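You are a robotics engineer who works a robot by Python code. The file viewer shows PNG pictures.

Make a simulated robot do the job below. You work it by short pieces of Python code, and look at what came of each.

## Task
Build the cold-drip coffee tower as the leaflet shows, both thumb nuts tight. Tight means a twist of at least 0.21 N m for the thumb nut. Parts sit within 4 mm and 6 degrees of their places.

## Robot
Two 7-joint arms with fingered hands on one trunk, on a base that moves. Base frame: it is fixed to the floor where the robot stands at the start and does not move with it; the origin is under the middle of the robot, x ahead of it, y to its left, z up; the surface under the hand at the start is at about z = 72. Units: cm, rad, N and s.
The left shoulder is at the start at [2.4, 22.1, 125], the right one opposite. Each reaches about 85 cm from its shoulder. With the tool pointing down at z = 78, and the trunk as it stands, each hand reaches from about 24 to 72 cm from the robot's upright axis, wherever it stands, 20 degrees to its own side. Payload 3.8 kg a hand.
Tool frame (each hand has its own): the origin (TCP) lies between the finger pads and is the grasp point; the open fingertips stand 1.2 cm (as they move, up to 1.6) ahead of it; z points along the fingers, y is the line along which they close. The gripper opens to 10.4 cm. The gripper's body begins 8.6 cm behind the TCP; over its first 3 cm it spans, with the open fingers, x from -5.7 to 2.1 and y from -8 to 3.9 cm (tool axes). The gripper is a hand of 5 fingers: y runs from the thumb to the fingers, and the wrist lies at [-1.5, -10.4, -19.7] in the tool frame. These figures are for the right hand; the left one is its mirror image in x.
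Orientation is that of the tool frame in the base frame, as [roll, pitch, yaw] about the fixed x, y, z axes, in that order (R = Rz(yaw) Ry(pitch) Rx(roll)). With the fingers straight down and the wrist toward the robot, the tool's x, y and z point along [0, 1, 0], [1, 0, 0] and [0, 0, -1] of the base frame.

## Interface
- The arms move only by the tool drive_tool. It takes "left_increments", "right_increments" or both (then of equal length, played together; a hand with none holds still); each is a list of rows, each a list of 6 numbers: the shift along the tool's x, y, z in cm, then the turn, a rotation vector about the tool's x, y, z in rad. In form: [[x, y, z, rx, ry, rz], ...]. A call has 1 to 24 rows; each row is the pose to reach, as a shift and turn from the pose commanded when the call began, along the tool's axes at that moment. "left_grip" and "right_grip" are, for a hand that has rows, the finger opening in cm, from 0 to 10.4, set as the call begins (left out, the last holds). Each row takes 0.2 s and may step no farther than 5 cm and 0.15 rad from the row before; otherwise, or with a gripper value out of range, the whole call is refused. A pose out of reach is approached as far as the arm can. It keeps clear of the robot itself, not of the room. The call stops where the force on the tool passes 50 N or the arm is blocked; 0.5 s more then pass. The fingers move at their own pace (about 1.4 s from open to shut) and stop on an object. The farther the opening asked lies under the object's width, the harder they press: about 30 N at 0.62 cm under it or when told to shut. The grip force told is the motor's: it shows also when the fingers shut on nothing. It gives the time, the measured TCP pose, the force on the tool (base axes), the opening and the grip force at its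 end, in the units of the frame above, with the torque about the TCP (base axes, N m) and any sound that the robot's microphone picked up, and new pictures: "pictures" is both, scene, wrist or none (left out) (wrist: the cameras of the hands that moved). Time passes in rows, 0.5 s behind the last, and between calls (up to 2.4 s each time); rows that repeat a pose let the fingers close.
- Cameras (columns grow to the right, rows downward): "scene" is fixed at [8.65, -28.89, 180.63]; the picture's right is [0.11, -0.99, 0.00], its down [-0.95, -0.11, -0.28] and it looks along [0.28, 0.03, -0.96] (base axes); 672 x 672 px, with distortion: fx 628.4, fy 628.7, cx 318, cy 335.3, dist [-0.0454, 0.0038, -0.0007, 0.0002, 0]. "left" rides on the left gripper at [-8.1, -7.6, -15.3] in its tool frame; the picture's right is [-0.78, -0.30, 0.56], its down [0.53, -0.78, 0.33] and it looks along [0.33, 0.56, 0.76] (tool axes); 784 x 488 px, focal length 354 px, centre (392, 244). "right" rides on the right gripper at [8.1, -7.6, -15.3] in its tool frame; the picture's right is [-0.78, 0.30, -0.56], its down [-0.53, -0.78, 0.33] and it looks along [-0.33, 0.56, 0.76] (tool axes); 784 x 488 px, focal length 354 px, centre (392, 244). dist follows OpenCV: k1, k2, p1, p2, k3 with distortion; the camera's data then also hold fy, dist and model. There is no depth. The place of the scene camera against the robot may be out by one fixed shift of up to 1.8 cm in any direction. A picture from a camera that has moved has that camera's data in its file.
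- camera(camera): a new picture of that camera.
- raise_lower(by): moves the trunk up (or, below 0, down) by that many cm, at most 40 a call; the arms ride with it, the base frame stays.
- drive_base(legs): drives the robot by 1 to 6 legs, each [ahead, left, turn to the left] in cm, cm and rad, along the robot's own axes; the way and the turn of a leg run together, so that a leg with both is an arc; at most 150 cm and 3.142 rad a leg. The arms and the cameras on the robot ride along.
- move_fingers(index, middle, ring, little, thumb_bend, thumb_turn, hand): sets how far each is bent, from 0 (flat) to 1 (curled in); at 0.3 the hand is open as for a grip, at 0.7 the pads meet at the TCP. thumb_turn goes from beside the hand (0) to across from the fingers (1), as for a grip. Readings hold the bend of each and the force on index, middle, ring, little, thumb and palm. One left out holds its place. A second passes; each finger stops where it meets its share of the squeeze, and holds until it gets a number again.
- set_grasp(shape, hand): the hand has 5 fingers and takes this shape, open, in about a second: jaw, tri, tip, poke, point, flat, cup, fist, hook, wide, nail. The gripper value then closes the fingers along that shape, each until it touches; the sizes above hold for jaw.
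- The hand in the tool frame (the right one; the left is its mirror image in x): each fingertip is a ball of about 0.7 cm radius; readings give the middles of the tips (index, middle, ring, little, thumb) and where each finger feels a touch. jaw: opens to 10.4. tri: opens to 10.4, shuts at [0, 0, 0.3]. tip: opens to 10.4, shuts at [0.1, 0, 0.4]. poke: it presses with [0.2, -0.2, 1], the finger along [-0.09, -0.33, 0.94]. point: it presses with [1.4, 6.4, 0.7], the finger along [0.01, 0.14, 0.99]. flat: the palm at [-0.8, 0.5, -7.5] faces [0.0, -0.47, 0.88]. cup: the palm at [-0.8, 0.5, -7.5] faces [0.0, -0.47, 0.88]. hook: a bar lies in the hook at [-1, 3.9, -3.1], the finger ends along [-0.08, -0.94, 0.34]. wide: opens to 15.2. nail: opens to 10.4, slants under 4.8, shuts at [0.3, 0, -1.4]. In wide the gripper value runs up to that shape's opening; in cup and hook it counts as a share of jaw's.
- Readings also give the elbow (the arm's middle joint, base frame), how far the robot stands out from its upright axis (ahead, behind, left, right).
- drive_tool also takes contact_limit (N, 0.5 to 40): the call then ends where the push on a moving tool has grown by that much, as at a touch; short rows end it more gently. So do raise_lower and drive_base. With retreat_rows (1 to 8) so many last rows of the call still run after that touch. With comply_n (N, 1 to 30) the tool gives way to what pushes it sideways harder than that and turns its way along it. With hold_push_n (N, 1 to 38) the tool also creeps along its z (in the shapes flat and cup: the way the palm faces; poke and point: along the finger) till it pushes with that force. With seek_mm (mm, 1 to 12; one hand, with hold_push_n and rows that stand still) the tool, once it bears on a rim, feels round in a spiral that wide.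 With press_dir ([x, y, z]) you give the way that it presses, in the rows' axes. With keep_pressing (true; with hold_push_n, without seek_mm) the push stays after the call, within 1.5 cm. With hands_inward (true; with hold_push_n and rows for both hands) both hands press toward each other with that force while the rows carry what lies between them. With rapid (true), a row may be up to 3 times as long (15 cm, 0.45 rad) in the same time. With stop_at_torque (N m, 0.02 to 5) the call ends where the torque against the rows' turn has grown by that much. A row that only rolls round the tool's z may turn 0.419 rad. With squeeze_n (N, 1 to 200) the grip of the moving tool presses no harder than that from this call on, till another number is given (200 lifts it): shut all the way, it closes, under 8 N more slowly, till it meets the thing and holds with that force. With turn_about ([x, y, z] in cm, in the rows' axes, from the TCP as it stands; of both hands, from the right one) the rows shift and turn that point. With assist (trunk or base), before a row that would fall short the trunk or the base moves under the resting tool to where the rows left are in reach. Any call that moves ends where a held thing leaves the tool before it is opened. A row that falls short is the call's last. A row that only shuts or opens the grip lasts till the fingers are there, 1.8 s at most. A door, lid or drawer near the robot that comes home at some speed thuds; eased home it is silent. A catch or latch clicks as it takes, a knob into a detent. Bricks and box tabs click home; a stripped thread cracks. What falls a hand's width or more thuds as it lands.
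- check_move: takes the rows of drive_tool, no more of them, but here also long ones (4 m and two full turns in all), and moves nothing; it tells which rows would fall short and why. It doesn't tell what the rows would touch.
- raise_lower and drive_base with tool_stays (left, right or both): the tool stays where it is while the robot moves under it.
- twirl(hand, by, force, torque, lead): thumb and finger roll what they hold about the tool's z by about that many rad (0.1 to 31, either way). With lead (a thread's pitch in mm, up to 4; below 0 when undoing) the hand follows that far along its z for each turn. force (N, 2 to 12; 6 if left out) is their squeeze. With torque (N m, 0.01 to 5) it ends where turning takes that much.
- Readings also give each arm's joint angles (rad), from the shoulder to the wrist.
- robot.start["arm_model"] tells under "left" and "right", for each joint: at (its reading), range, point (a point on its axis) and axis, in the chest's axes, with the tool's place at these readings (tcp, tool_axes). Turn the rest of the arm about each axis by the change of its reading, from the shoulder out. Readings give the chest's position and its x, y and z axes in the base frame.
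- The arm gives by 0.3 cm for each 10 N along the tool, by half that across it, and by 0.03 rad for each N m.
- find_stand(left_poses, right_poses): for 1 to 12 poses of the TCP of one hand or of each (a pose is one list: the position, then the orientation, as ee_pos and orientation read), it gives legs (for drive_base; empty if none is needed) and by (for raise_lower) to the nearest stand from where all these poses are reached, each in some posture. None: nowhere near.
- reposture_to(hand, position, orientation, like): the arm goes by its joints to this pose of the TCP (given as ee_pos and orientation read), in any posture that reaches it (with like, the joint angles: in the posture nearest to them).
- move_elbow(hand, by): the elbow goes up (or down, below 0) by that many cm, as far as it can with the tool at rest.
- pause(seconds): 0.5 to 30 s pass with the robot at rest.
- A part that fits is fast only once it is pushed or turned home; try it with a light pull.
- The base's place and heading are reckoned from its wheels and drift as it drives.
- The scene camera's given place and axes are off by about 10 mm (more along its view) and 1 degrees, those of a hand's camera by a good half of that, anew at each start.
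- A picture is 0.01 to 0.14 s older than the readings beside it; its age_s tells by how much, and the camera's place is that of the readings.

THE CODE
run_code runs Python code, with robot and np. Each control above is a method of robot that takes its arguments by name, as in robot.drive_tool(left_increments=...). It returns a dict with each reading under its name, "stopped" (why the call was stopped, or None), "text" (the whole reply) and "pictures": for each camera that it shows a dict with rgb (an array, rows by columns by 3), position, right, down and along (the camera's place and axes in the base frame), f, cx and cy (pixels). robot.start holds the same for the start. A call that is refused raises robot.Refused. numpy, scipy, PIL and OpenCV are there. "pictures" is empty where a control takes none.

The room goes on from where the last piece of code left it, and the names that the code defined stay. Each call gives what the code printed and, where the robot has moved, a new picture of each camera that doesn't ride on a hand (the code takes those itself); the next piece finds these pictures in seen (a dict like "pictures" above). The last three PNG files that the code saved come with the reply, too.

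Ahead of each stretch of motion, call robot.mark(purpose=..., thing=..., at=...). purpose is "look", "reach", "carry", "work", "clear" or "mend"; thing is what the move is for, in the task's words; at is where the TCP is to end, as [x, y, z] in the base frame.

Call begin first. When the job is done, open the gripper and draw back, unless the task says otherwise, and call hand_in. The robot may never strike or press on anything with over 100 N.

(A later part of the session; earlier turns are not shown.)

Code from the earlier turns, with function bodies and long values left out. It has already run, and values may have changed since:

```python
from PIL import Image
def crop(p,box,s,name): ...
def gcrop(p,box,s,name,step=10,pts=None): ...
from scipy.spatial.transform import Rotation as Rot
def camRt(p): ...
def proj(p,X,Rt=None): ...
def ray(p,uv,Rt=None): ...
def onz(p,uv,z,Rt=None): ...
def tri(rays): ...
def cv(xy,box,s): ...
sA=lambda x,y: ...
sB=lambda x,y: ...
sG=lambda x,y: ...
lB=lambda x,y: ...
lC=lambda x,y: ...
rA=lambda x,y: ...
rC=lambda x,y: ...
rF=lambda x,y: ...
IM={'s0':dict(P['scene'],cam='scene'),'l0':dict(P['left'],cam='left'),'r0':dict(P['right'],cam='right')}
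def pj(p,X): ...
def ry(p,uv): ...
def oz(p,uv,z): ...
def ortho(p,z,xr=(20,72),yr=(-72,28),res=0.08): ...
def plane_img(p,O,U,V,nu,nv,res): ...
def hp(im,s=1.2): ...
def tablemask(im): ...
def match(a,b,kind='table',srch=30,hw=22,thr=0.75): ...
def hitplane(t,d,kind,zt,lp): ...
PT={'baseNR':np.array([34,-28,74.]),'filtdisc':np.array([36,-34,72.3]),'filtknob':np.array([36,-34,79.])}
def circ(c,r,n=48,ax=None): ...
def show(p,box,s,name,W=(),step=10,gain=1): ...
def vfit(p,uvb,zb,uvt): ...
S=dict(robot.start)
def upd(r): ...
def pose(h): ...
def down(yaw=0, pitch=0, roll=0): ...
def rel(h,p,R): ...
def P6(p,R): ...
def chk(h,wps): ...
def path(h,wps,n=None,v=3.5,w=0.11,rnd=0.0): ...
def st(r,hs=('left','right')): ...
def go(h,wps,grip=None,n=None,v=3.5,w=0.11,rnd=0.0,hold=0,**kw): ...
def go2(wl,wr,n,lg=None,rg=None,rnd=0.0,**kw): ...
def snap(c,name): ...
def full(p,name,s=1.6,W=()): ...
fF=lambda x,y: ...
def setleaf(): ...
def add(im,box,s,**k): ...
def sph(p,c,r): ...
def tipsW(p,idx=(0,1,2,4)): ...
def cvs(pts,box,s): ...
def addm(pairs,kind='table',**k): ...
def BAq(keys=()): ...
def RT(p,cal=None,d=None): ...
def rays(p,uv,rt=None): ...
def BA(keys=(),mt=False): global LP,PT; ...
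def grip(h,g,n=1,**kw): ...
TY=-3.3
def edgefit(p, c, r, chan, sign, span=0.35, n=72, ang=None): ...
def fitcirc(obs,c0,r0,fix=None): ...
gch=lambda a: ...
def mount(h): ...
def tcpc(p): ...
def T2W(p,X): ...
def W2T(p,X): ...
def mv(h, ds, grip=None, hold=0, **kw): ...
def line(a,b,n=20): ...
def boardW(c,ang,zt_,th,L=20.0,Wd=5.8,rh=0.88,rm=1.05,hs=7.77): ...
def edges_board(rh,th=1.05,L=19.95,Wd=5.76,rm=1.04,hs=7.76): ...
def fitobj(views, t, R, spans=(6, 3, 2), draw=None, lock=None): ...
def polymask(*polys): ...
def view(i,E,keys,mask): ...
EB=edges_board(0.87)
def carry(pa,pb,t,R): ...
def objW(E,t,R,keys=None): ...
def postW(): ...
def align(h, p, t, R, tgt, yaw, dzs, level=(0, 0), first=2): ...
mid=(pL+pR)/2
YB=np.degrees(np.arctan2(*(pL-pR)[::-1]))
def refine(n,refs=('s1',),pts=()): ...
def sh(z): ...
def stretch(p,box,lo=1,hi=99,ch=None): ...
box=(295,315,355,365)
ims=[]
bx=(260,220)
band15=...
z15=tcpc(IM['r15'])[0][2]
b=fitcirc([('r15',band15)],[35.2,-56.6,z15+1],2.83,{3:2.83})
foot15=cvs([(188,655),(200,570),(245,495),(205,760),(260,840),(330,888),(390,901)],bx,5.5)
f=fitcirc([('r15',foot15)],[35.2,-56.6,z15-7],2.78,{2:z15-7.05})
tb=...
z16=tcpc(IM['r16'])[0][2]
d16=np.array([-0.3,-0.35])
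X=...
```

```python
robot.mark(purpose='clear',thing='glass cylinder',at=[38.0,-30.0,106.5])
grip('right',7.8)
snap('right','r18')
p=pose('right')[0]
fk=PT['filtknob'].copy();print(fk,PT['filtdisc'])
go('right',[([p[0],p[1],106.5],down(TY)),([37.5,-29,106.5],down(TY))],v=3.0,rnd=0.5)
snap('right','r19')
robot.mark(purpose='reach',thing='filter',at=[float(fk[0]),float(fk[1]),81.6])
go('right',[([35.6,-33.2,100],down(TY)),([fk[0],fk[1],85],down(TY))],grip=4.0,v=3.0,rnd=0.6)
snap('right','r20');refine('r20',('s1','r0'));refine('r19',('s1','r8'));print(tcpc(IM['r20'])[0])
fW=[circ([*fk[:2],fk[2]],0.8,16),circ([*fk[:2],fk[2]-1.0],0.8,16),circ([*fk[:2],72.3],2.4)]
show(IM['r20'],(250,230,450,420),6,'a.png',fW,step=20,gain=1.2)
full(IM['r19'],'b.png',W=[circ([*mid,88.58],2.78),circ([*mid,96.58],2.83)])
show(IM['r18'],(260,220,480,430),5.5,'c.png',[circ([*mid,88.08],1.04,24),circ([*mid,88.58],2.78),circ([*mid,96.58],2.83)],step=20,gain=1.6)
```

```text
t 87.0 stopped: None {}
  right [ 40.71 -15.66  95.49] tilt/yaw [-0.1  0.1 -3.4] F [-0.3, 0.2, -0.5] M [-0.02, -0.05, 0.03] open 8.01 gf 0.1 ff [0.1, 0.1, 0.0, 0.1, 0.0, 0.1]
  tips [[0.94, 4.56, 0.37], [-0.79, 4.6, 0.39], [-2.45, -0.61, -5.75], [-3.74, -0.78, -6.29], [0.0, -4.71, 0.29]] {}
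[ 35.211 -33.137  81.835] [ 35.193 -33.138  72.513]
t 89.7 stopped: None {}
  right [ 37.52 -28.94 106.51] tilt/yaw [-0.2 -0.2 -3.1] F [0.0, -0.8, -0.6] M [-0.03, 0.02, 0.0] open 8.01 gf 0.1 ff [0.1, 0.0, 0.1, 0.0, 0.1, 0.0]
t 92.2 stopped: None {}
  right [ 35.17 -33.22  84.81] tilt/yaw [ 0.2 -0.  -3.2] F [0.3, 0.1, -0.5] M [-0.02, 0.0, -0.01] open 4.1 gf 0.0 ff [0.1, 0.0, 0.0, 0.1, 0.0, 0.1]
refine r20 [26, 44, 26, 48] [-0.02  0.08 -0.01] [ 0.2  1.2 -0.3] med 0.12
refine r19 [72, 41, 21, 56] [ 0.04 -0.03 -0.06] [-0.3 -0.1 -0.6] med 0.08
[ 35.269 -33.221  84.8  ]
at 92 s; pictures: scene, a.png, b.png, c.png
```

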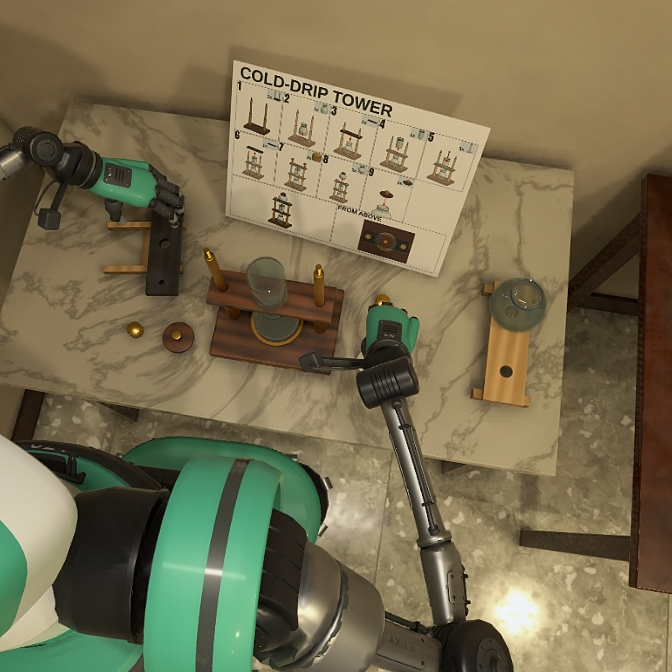

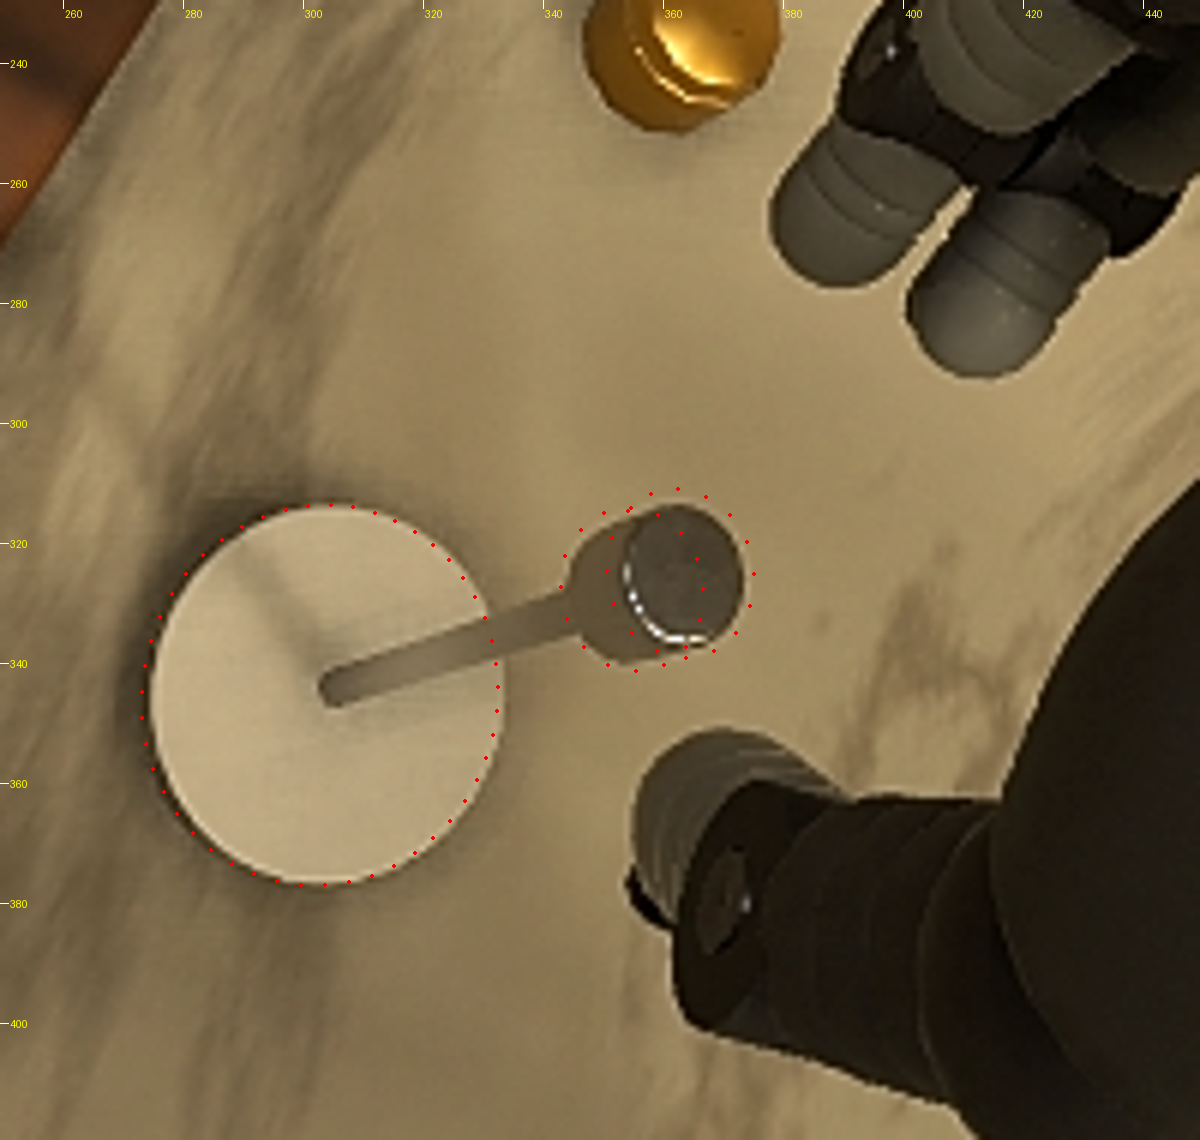

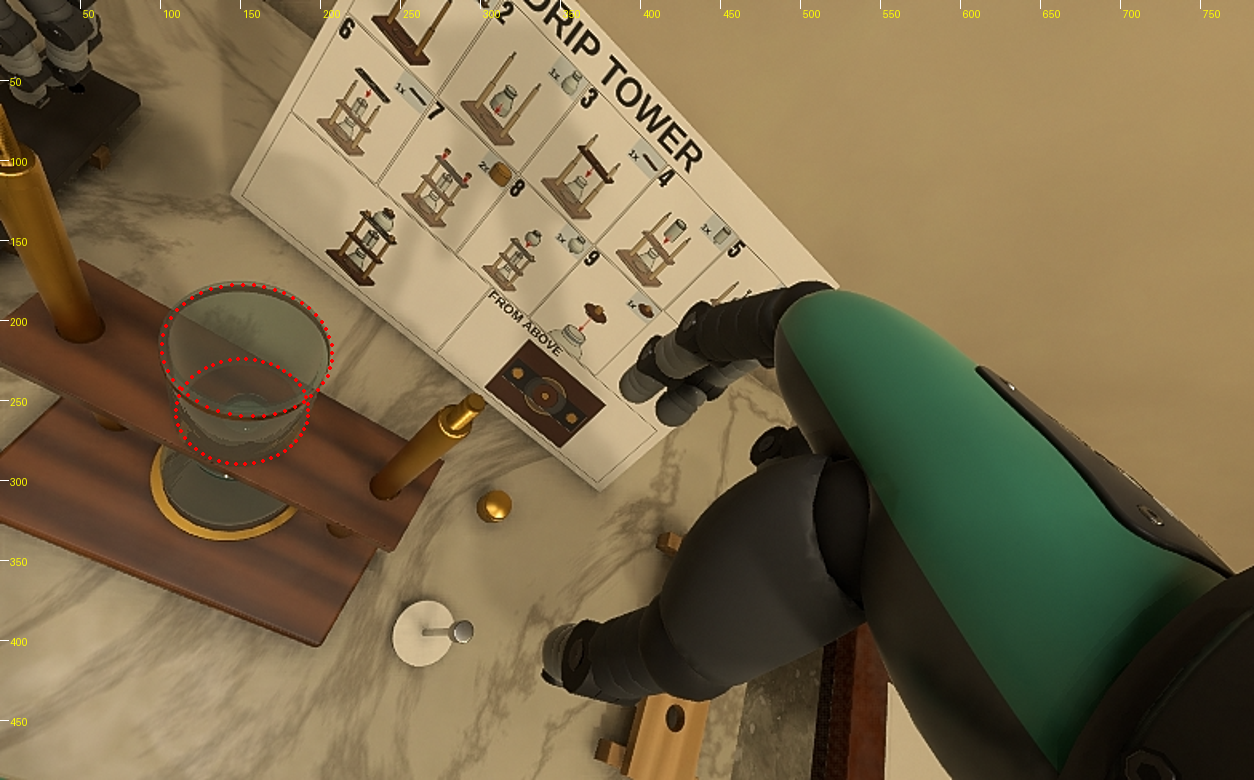

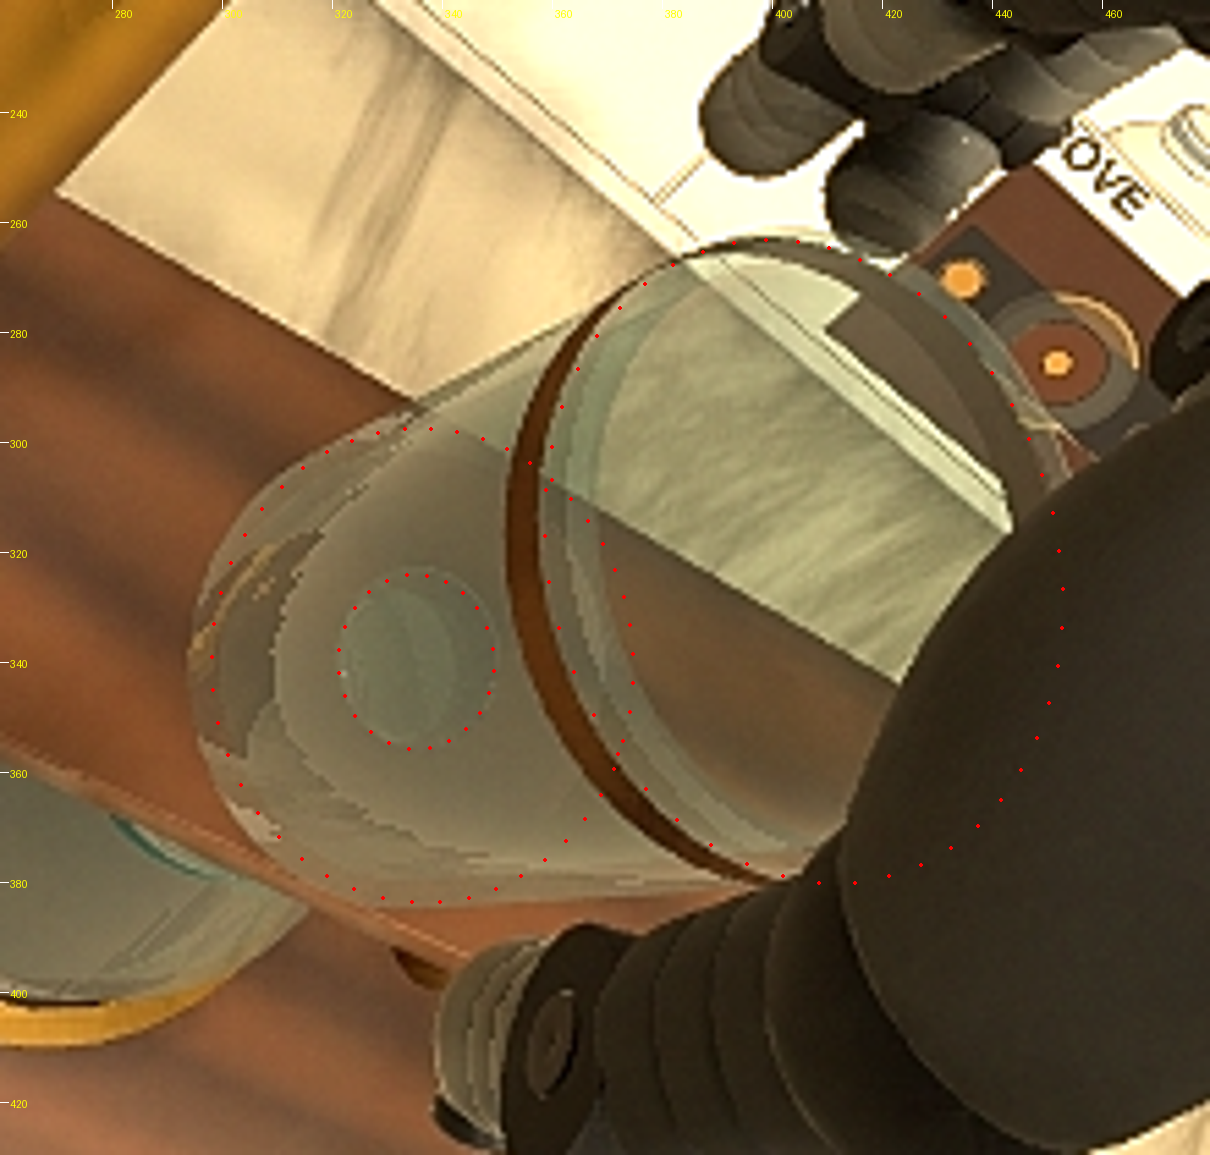

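```python
r=mv('right',[[0.0,0.05,-z] for z in [0.7,1.6,2.4,2.9,3.15]],grip=3.0,contact_limit=4)
if not r['stopped']:
    grip('right',0,n=3,squeeze_n=8)
    snap('right','r21');refine('r21',('r20',));print(tcpc(IM['r21'])[0])
    fW=[circ([*fk[:2],fk[2]],0.7,16),circ([*fk[:2],fk[2]-1.0],0.7,16),circ([*fk[:2],72.45],2.38)]
    show(IM['r21'],(270,230,470,420),6,'a.png',fW,step=20,gain=1.2)
```

```text
t 94.0 stopped: None {}
  right [ 35.06 -33.09  81.73] tilt/yaw [ 0.2 -0.  -3.2] F [-0.4, -0.8, 0.3] M [-0.01, 0.02, 0.01] open 2.91 gf 0.0 ff [0.1, 0.0, 0.0, 0.1, 0.0, 0.0]
   [] 
t 96.1 stopped: None {}
  right [ 35.06 -33.1   81.72] tilt/yaw [ 0.2 -0.  -3.2] F [-1.2, -0.1, 0.6] M [0.02, -0.02, 0.02] open 0.74 gf 6.2 ff [2.0, 2.5, 0.0, 0.0, 4.8, 0.0]
  tips [[0.83, 0.83, 0.47], [-0.9, 0.96, 0.26], [-2.55, -0.69, -6.04], [-3.61, -0.8, -6.61], [0.06, -1.26, 0.26]] {'right_touch': [[0.4, 0.38, 0.36], [-0.51, 0.57, 0.49], None, None, [-0.04, -0.66, 0.29]]}
refine r21 [28, 30] [-0.12  0.07  0.07] [1.7 3.3 0.6] med 0.2
[ 35.158 -33.101  81.786]
at 96 s; pictures: scene, a.png
```

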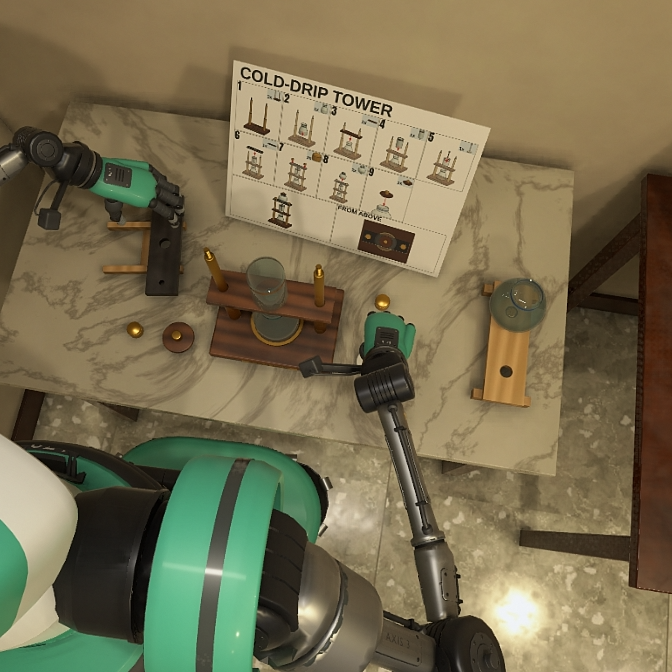

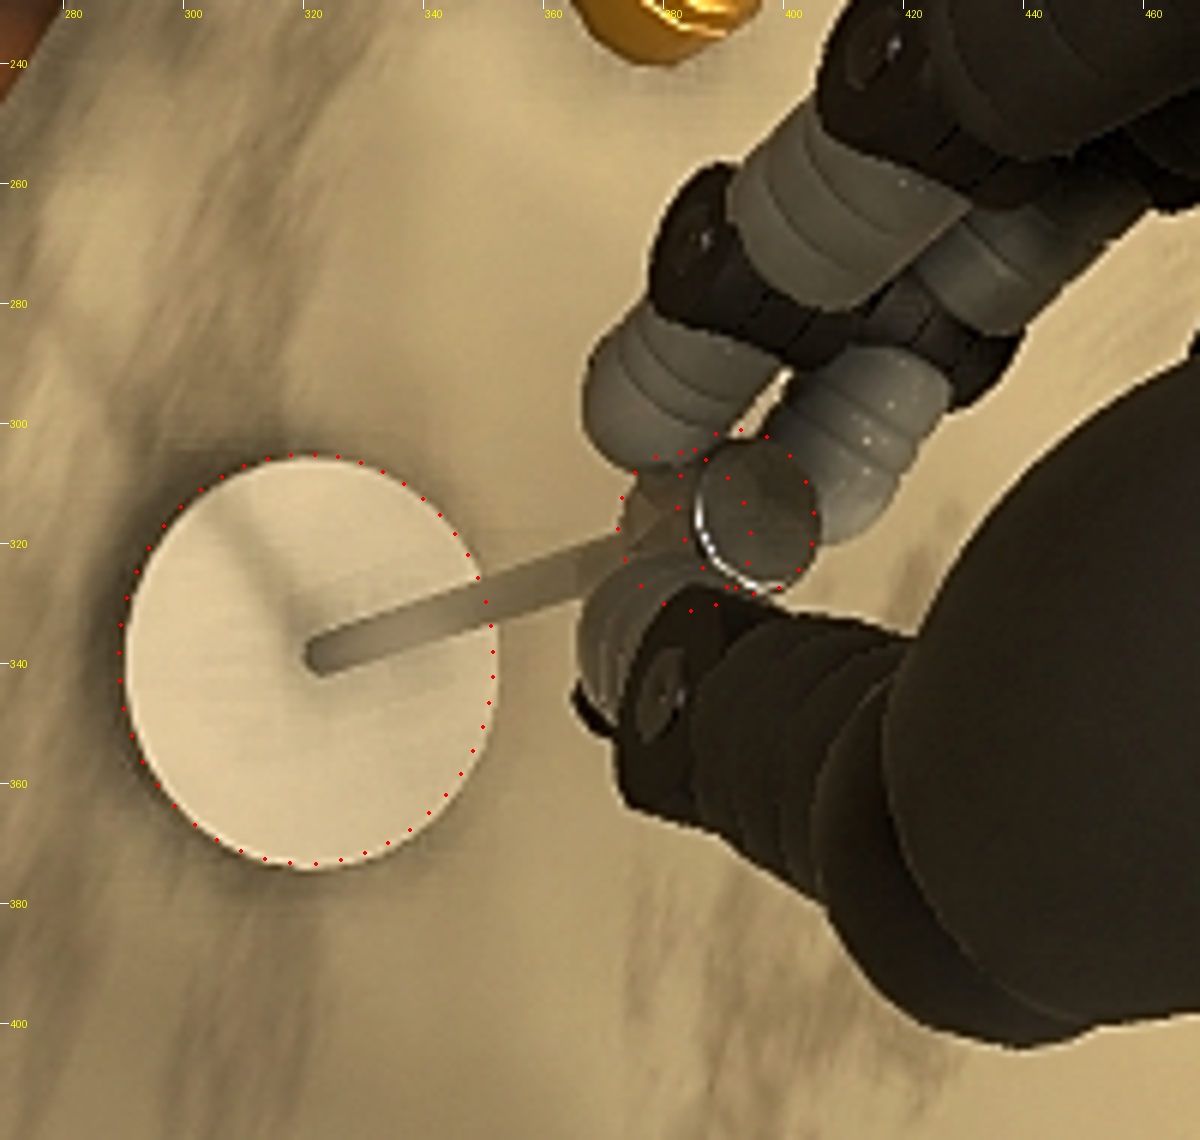

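```python
robot.mark(purpose='carry',thing='filter',at=[40.5,-16.0,98.6])
r=go('right',[([35.1,-33.1,88],down(TY)),([36.5,-31,114.7],down(TY)),([40.5,-15.95,114.7],down(TY)),([40.5,-15.95,108.3],down(TY))],n=24,rnd=0.6)
snap('right','r22');refine('r22',('s1','r8'));print(tcpc(IM['r22'])[0])
fT=[W2T(IM['r21'],w) for w in fW]
show(IM['r22'],(250,260,430,410),7,'a.png',[T2W(IM['r22'],w) for w in fT]+[circ([*mid,96.95],2.83),circ([*mid,96.95],2.58)],step=20,gain=1.2)
show(IM['r19'],(90,165,220,300),8,'b.png',step=20,gain=1.6)
```

```text
t 101.4 stopped: None {}
  right [ 40.77 -15.97 108.38] tilt/yaw [ 0.1  0.3 -3.7] F [0.7, 0.0, -0.1] M [0.0, 0.0, 0.02] open 0.6 gf 8.2 ff [2.1, 4.6, 0.1, 0.0, 6.2, 0.0]
refine r22 [37, 46, 40, 44] [-0.06 -0.07 -0.02] [-1.6  1.7  0.8] med 0.08
[ 40.738 -16.001 108.275]
at 101 s; pictures: scene, a.png, b.png
```

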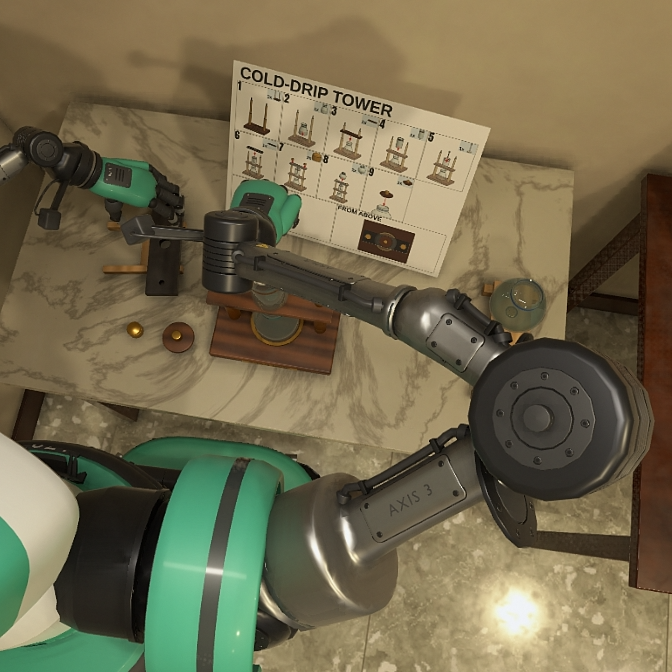

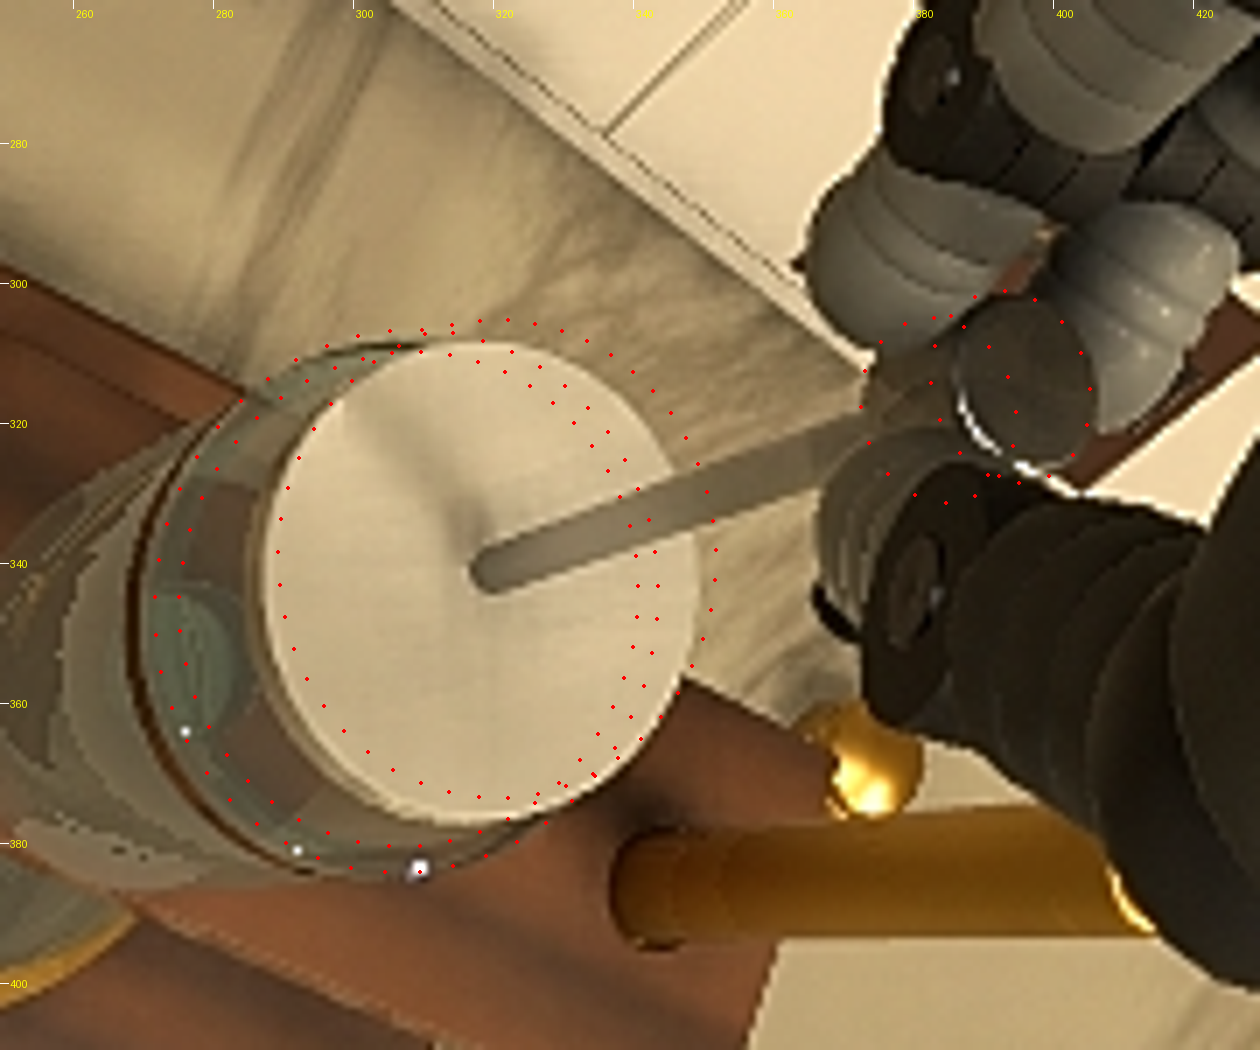

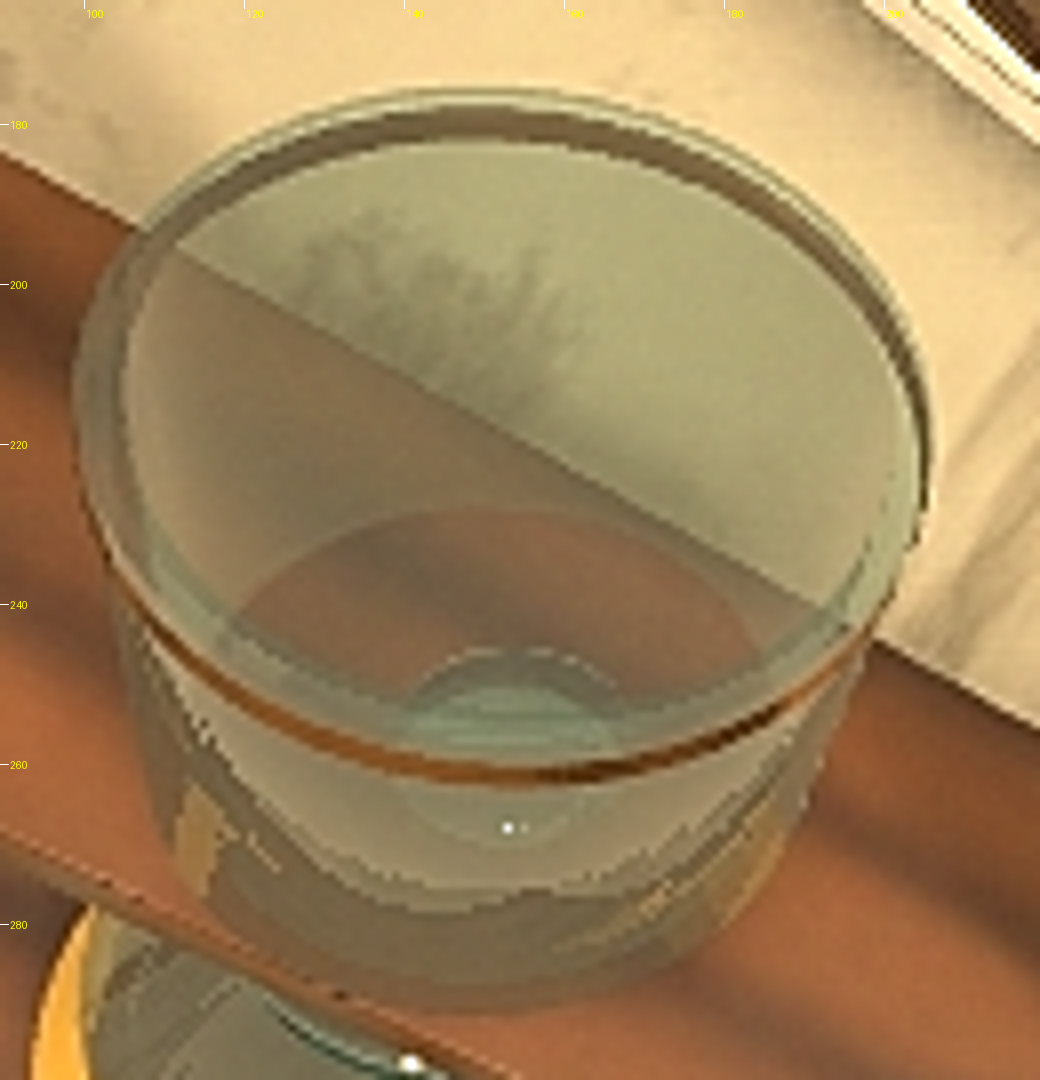

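```python
z21=tcpc(IM['r21'])[0][2];z22=tcpc(IM['r22'])[0][2]
gr=lambda a:a.mean(2)
d21=fitcirc([('r21',edgefit(IM['r21'],[*fk[:2],72.45],2.38,gr,-1,span=0.2))],[*fk[:2],72.45],2.38,{2:72.45});print(d21)
zd=z22-(z21-72.45)
d22=fitcirc([('r22',cvs([(264,575),(285,460),(370,372),(480,340),(590,378),(660,450),(700,590),(680,685),(600,780),(460,826),(340,770),(280,670)],(250,260),7))],[40.5,-16,zd],2.38,{2:zd});print(d22)
ob=[('r22',cvs([(132,625),(150,510),(215,425),(330,360),(410,345),(150,730),(220,830),(300,870)],(250,260),7)),
    ('r19',cvs([(480,121),(300,150),(200,205),(650,148),(800,230),(890,330),(924,450),(860,650),(720,745),(520,776),(330,738),(200,670),(120,585)],(90,165),8))]
cb2=fitcirc(ob,[*mid,96.6],2.83);print('band',cb2,fitcirc(ob[:1],[*mid,96.6],2.83,{2:cb2[0][2]}))
print('inner',fitcirc([('r19',cvs([(480,140),(300,168),(170,250),(123,380),(150,520),(250,640),(400,705),(520,718),(700,690),(840,590),(902,450),(850,310),(700,190)],(90,165),8))],[*mid,97],2.55,{2:97}))
kn=oz(IM['r22'],cv((1026,385),(250,260),7),z22-(z21-fk[2]));print('knob',kn,'knob at pick',oz(IM['r21'],cv((757,516),(270,230),6),fk[2]))
```

```text
(array([ 35.192, -33.226,  72.45 ,   2.38 ]), 0.08894956543824921)
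(array([ 40.463, -15.971,  98.935,   2.368]), 0.4330127426438229)
band (array([ 40.397, -15.934,  96.41 ,   2.832]), 0.24692324320481782) (array([ 40.386, -15.921,  96.41 ,   2.821]), 0.3020965579741312)
inner (array([ 40.315, -15.95 ,  97.   ,   2.496]), 0.1500254714900819)
knob [ 40.847 -16.149 108.32 ] knob at pick [ 35.208 -33.243  81.835]
at 101 s; pictures: none, as the robot has not moved
```

```python
rv=np.array([-0.019,-0.0415,0]);sh_=np.cross(rv,tcpc(IM['r22'])[0]-d22[0][:3])+[-0.085,0.035,0];print(sh_)
ds=[np.r_[sh_*f+[0,0,-z],rv*f] for f,z in [(0.5,0.3),(1,0.7),(1,1.0),(1,1.25),(1,1.5),(1,1.75),(1,2.1),(1,2.6),(1,3.2)]]
r=mv('right',ds,contact_limit=2.5)
snap('right','r23');print(tcpc(IM['r23'])[0])
show(IM['r23'],(250,260,430,410),7,'a.png',[circ([40.37,-15.94,96.41],2.83)],step=20,gain=1.2)
```

```text
[-0.473  0.212  0.012]
t 103.7 stopped: None {}
  right [ 40.16 -15.74 105.08] tilt/yaw [-1.  -2.6 -3.8] F [0.0, 0.7, 0.1] M [0.01, 0.0, -0.01] open 0.63 gf 8.0 ff [2.8, 5.9, 0.0, 0.0, 6.9, 0.0]
   [] 
[ 40.277 -15.74  105.123]
at 104 s; pictures: scene, a.png
```

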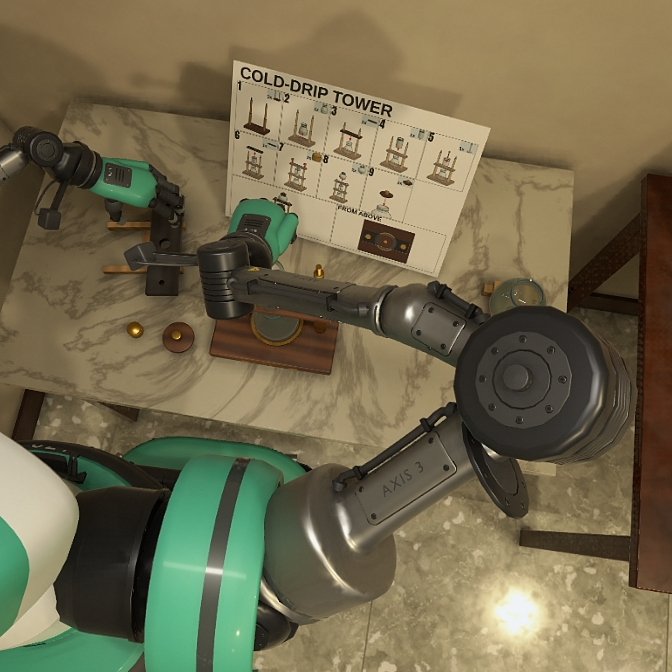

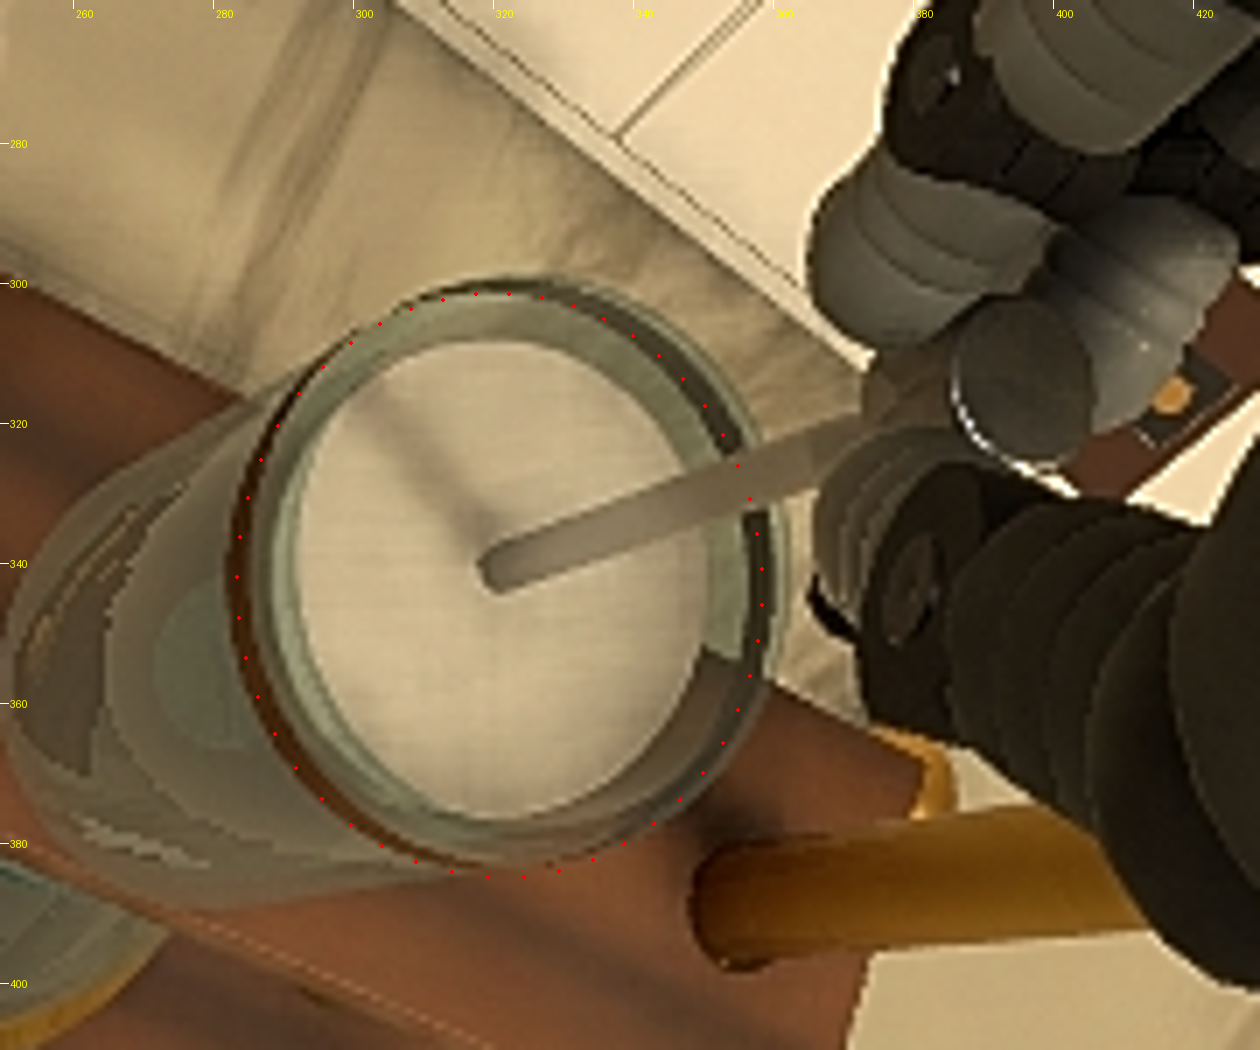

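```python
r=mv('right',[[0.03,-0.03,-z] for z in [0.8,2,3.2,4.4,5.3,5.8,6.1,6.35,6.6,6.85,7.1,7.3]],contact_limit=2.5)
snap('right','r24');print(tcpc(IM['r24'])[0],S['right_fingertips'])
show(IM['r24'],(270,240,450,410),6.5,'a.png',[circ([40.37,-15.94,96.41],2.83)],step=20,gain=1.2)
```

```text
t 107.8 stopped: stopped in row 12 (right hand): the force on the tool changed by as much as was asked; the commanded pose now lies on the row's line, as far along as the tool got {}
  right [ 40.49 -15.82  98.43] tilt/yaw [-1.  -2.6 -3.8] F [-0.3, 0.4, 0.9] M [0.02, -0.01, 0.03] open 0.63 gf 8.1 ff [2.9, 6.2, 0.0, 0.0, 7.2, 0.0]
   ["stopped in row 12 (right hand): the force on the tool changed by as much as was asked; the commanded pose now lies on the row's line, as far along as the tool got"] 
[ 40.354 -15.835  98.346] [[0.93, 0.77, 0.4], [-0.86, 0.93, 0.26], [-2.5, -0.42, -6.58], [-3.71, -0.55, -7.01], [0.2, -1.2, 0.36]]
at 108 s; pictures: scene, a.png
```

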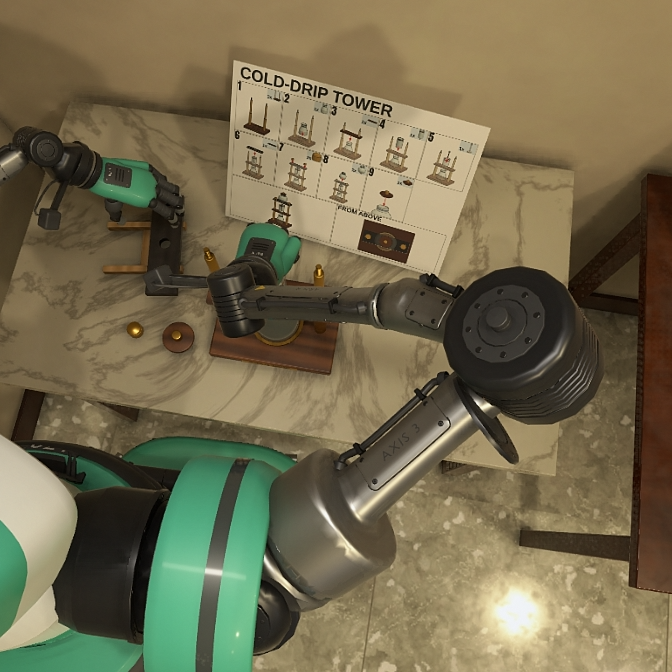

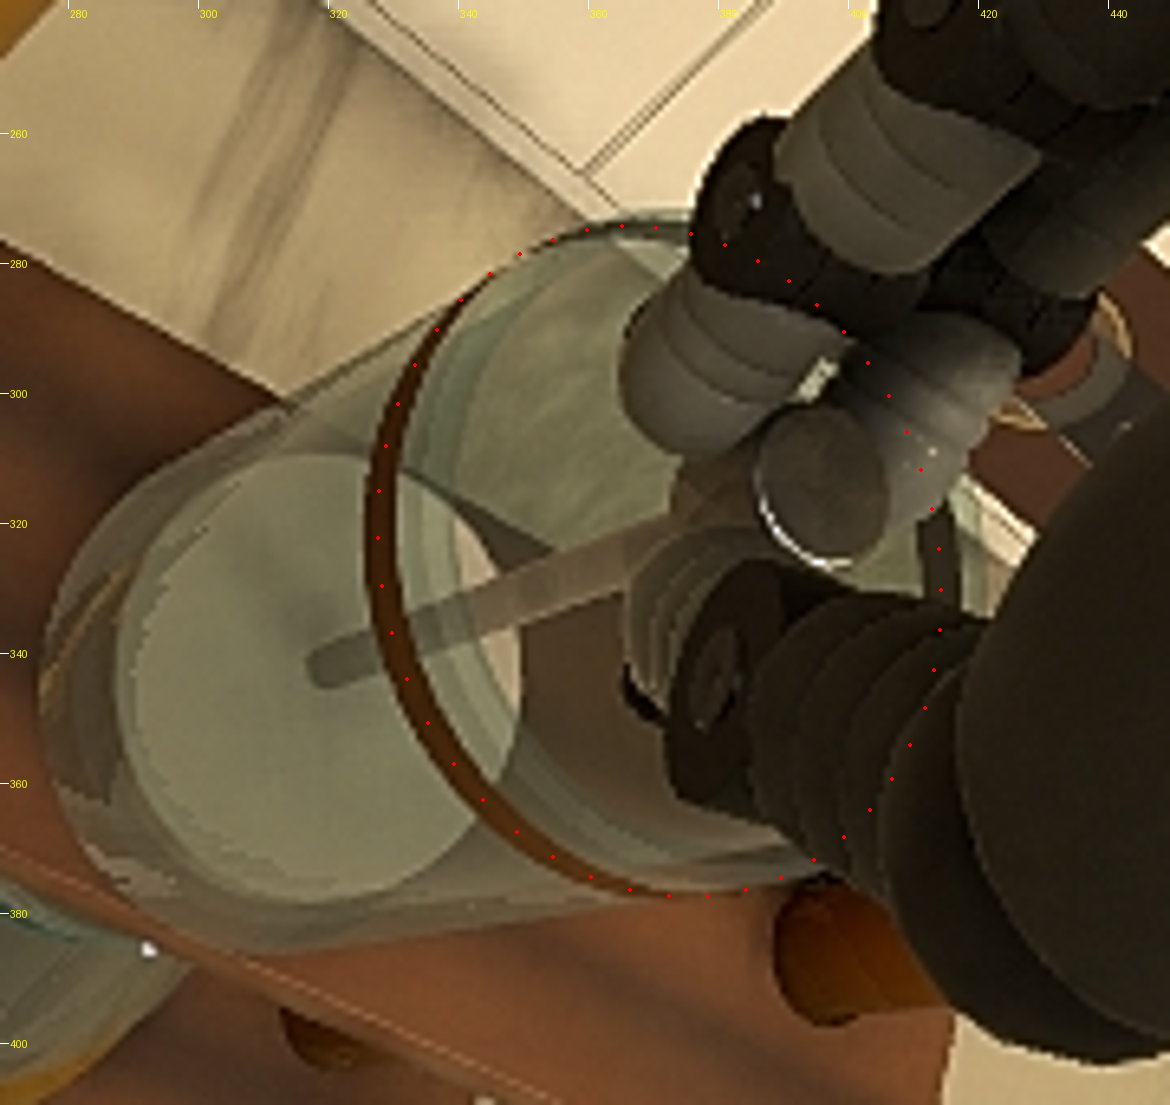

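```python
robot.mark(purpose='clear',thing='filter',at=[46.0,-34.4,82.0])
grip('right',3.4)
snap('right','r25')
p=pose('right')[0]
wr=[([p[0],p[1],106.5],down(TY)),([44.5,-33,106.5],down(30)),([46,-34.6,98],down(45)),([46,-34.4,81],down(45))]
c=chk('right',wr+[([46,-34.4,73],down(45))])
if 'every row' in c['text']:
    go('right',wr,n=22,rnd=0.5)
    snap('right','r26');refine('r26',('s1','r20'));full(IM['r26'],'a.png');print(S['right_joint angles'])
show(IM['r25'],(270,240,450,410),6.5,'b.png',step=20,gain=1.2)
```

```text
t 109.5 stopped: None {}
  right [ 40.5  -15.81  98.45] tilt/yaw [-1.  -2.6 -3.8] F [0.2, 0.2, 0.8] M [0.0, 0.01, 0.0] open 3.52 gf 3.7 ff [0.0, 0.0, 0.0, 0.1, 0.4, 0.0]
  tips [[0.98, 2.4, 0.44], [-0.87, 2.38, 0.36], [-2.47, -0.68, -5.67], [-3.64, -0.79, -6.27], [0.06, -2.56, 0.27]] {}
right hand would fall short: row 4, 5 (row 4: joint 1, 5 at its end (1 is at the shoulder); short by 4.4 cm and 0.0 rad; another posture of the arm reaches the last pose; with assist the robot looks for a place from which the rows are in reach)
right fingertips at the last pose, as now bent (base frame): [[46.8, -31.9, 72.4], [48.1, -33.1, 72.4], [47.0, -36.6, 78.4], [47.8, -37.5, 79.1], [43.9, -36.1, 72.5]]
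at 110 s; pictures: scene, b.png
```

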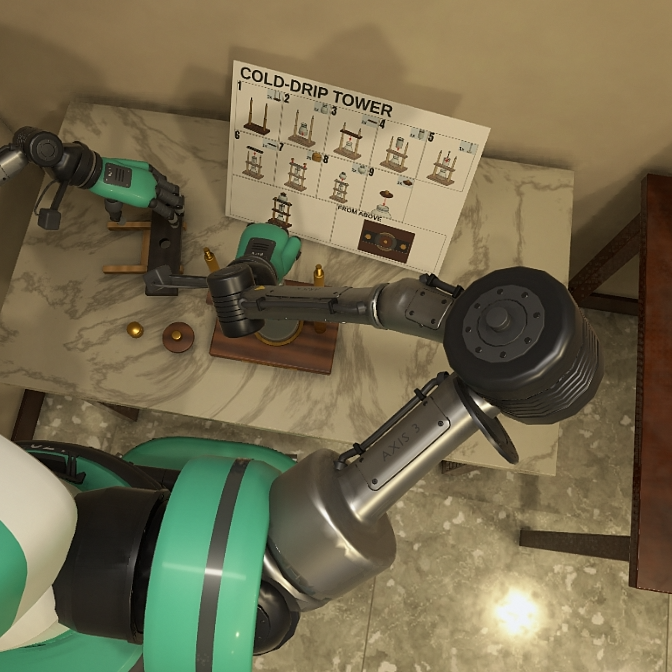

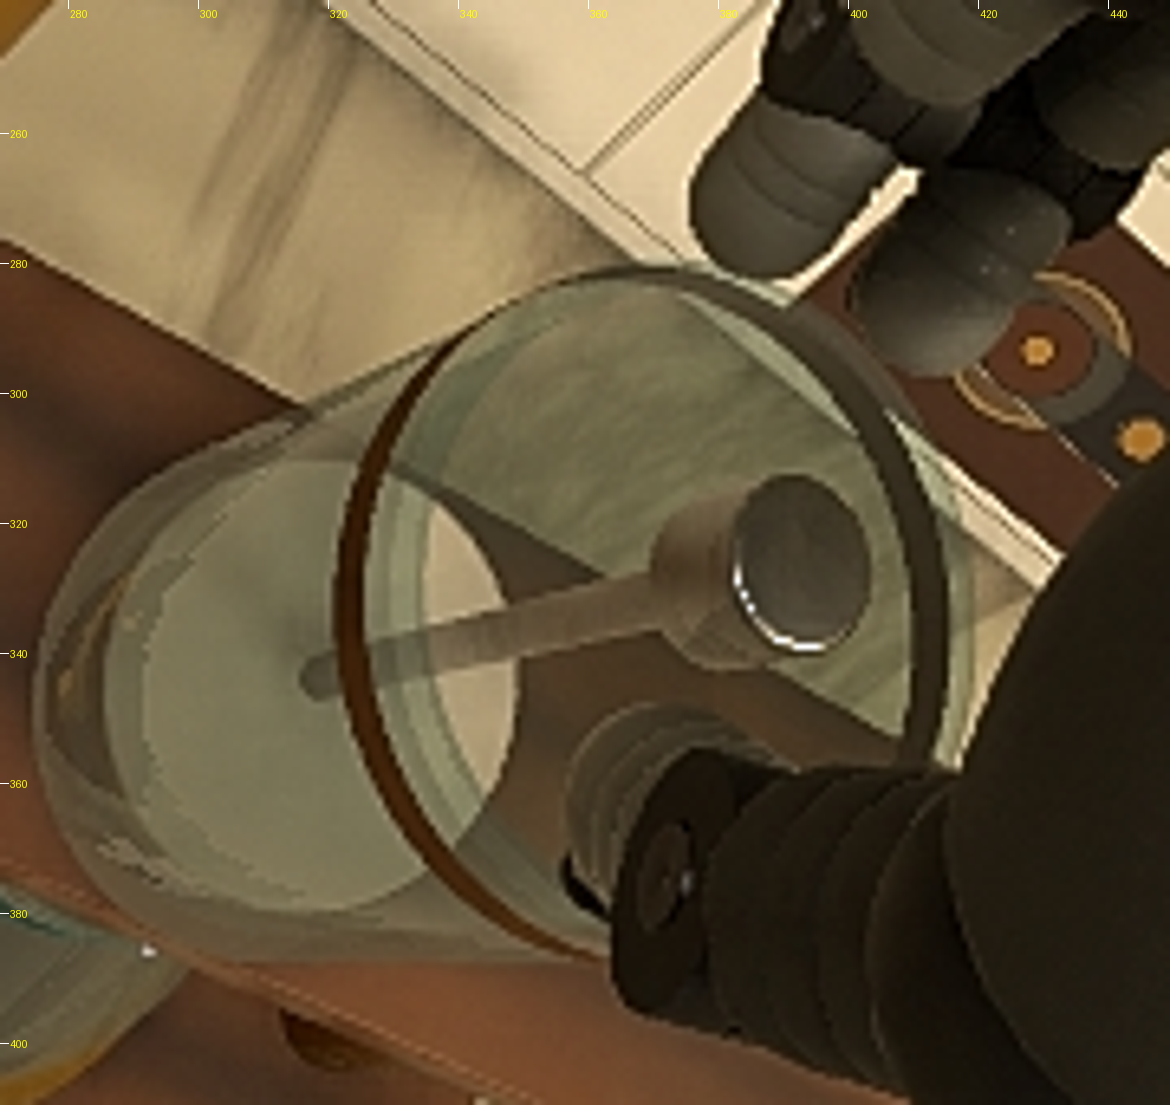

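```python
robot.mark(purpose='clear',thing='filter',at=[40.5,-15.8,102.0])
r=mv('right',[[0.05,0,z] for z in [0.05,0.15,0.3,0.5,0.8,1.3,2.2,3.4]],grip=2.5)
snap('right','r26');refine('r26',('s1','r8'))
show(IM['r26'],(250,240,430,410),6.5,'a.png',[circ([40.42,-15.94,96.41],2.83),circ([40.42,-15.94,89.05],2.38),circ([40.42,-15.94,98.45],0.7,16)],step=20,gain=1.2)
print(S['right_joint angles'],S['right_elbow'],S['chest position'])
```

```text
t 112.2 stopped: None {}
  right [ 40.25 -15.68 101.78] tilt/yaw [-0.9 -2.6 -3.8] F [-1.2, 0.2, 0.1] M [0.03, -0.03, 0.01] open 2.61 gf 0.1 ff [0.1, 0.0, 0.0, 0.1, 0.0, 0.1]
   [] 
refine r26 [25, 45, 30, 42] [-0.09 -0.   -0.08] [-0.1  1.4  0.7] med 0.1
[-0.766, 2.334, 0.618, 2.414, 0.864, -1.031, 1.84] [19.4, -41.88, 139.32] [-1.82, 0.07, 126.04]
at 112 s; pictures: scene, a.png
```

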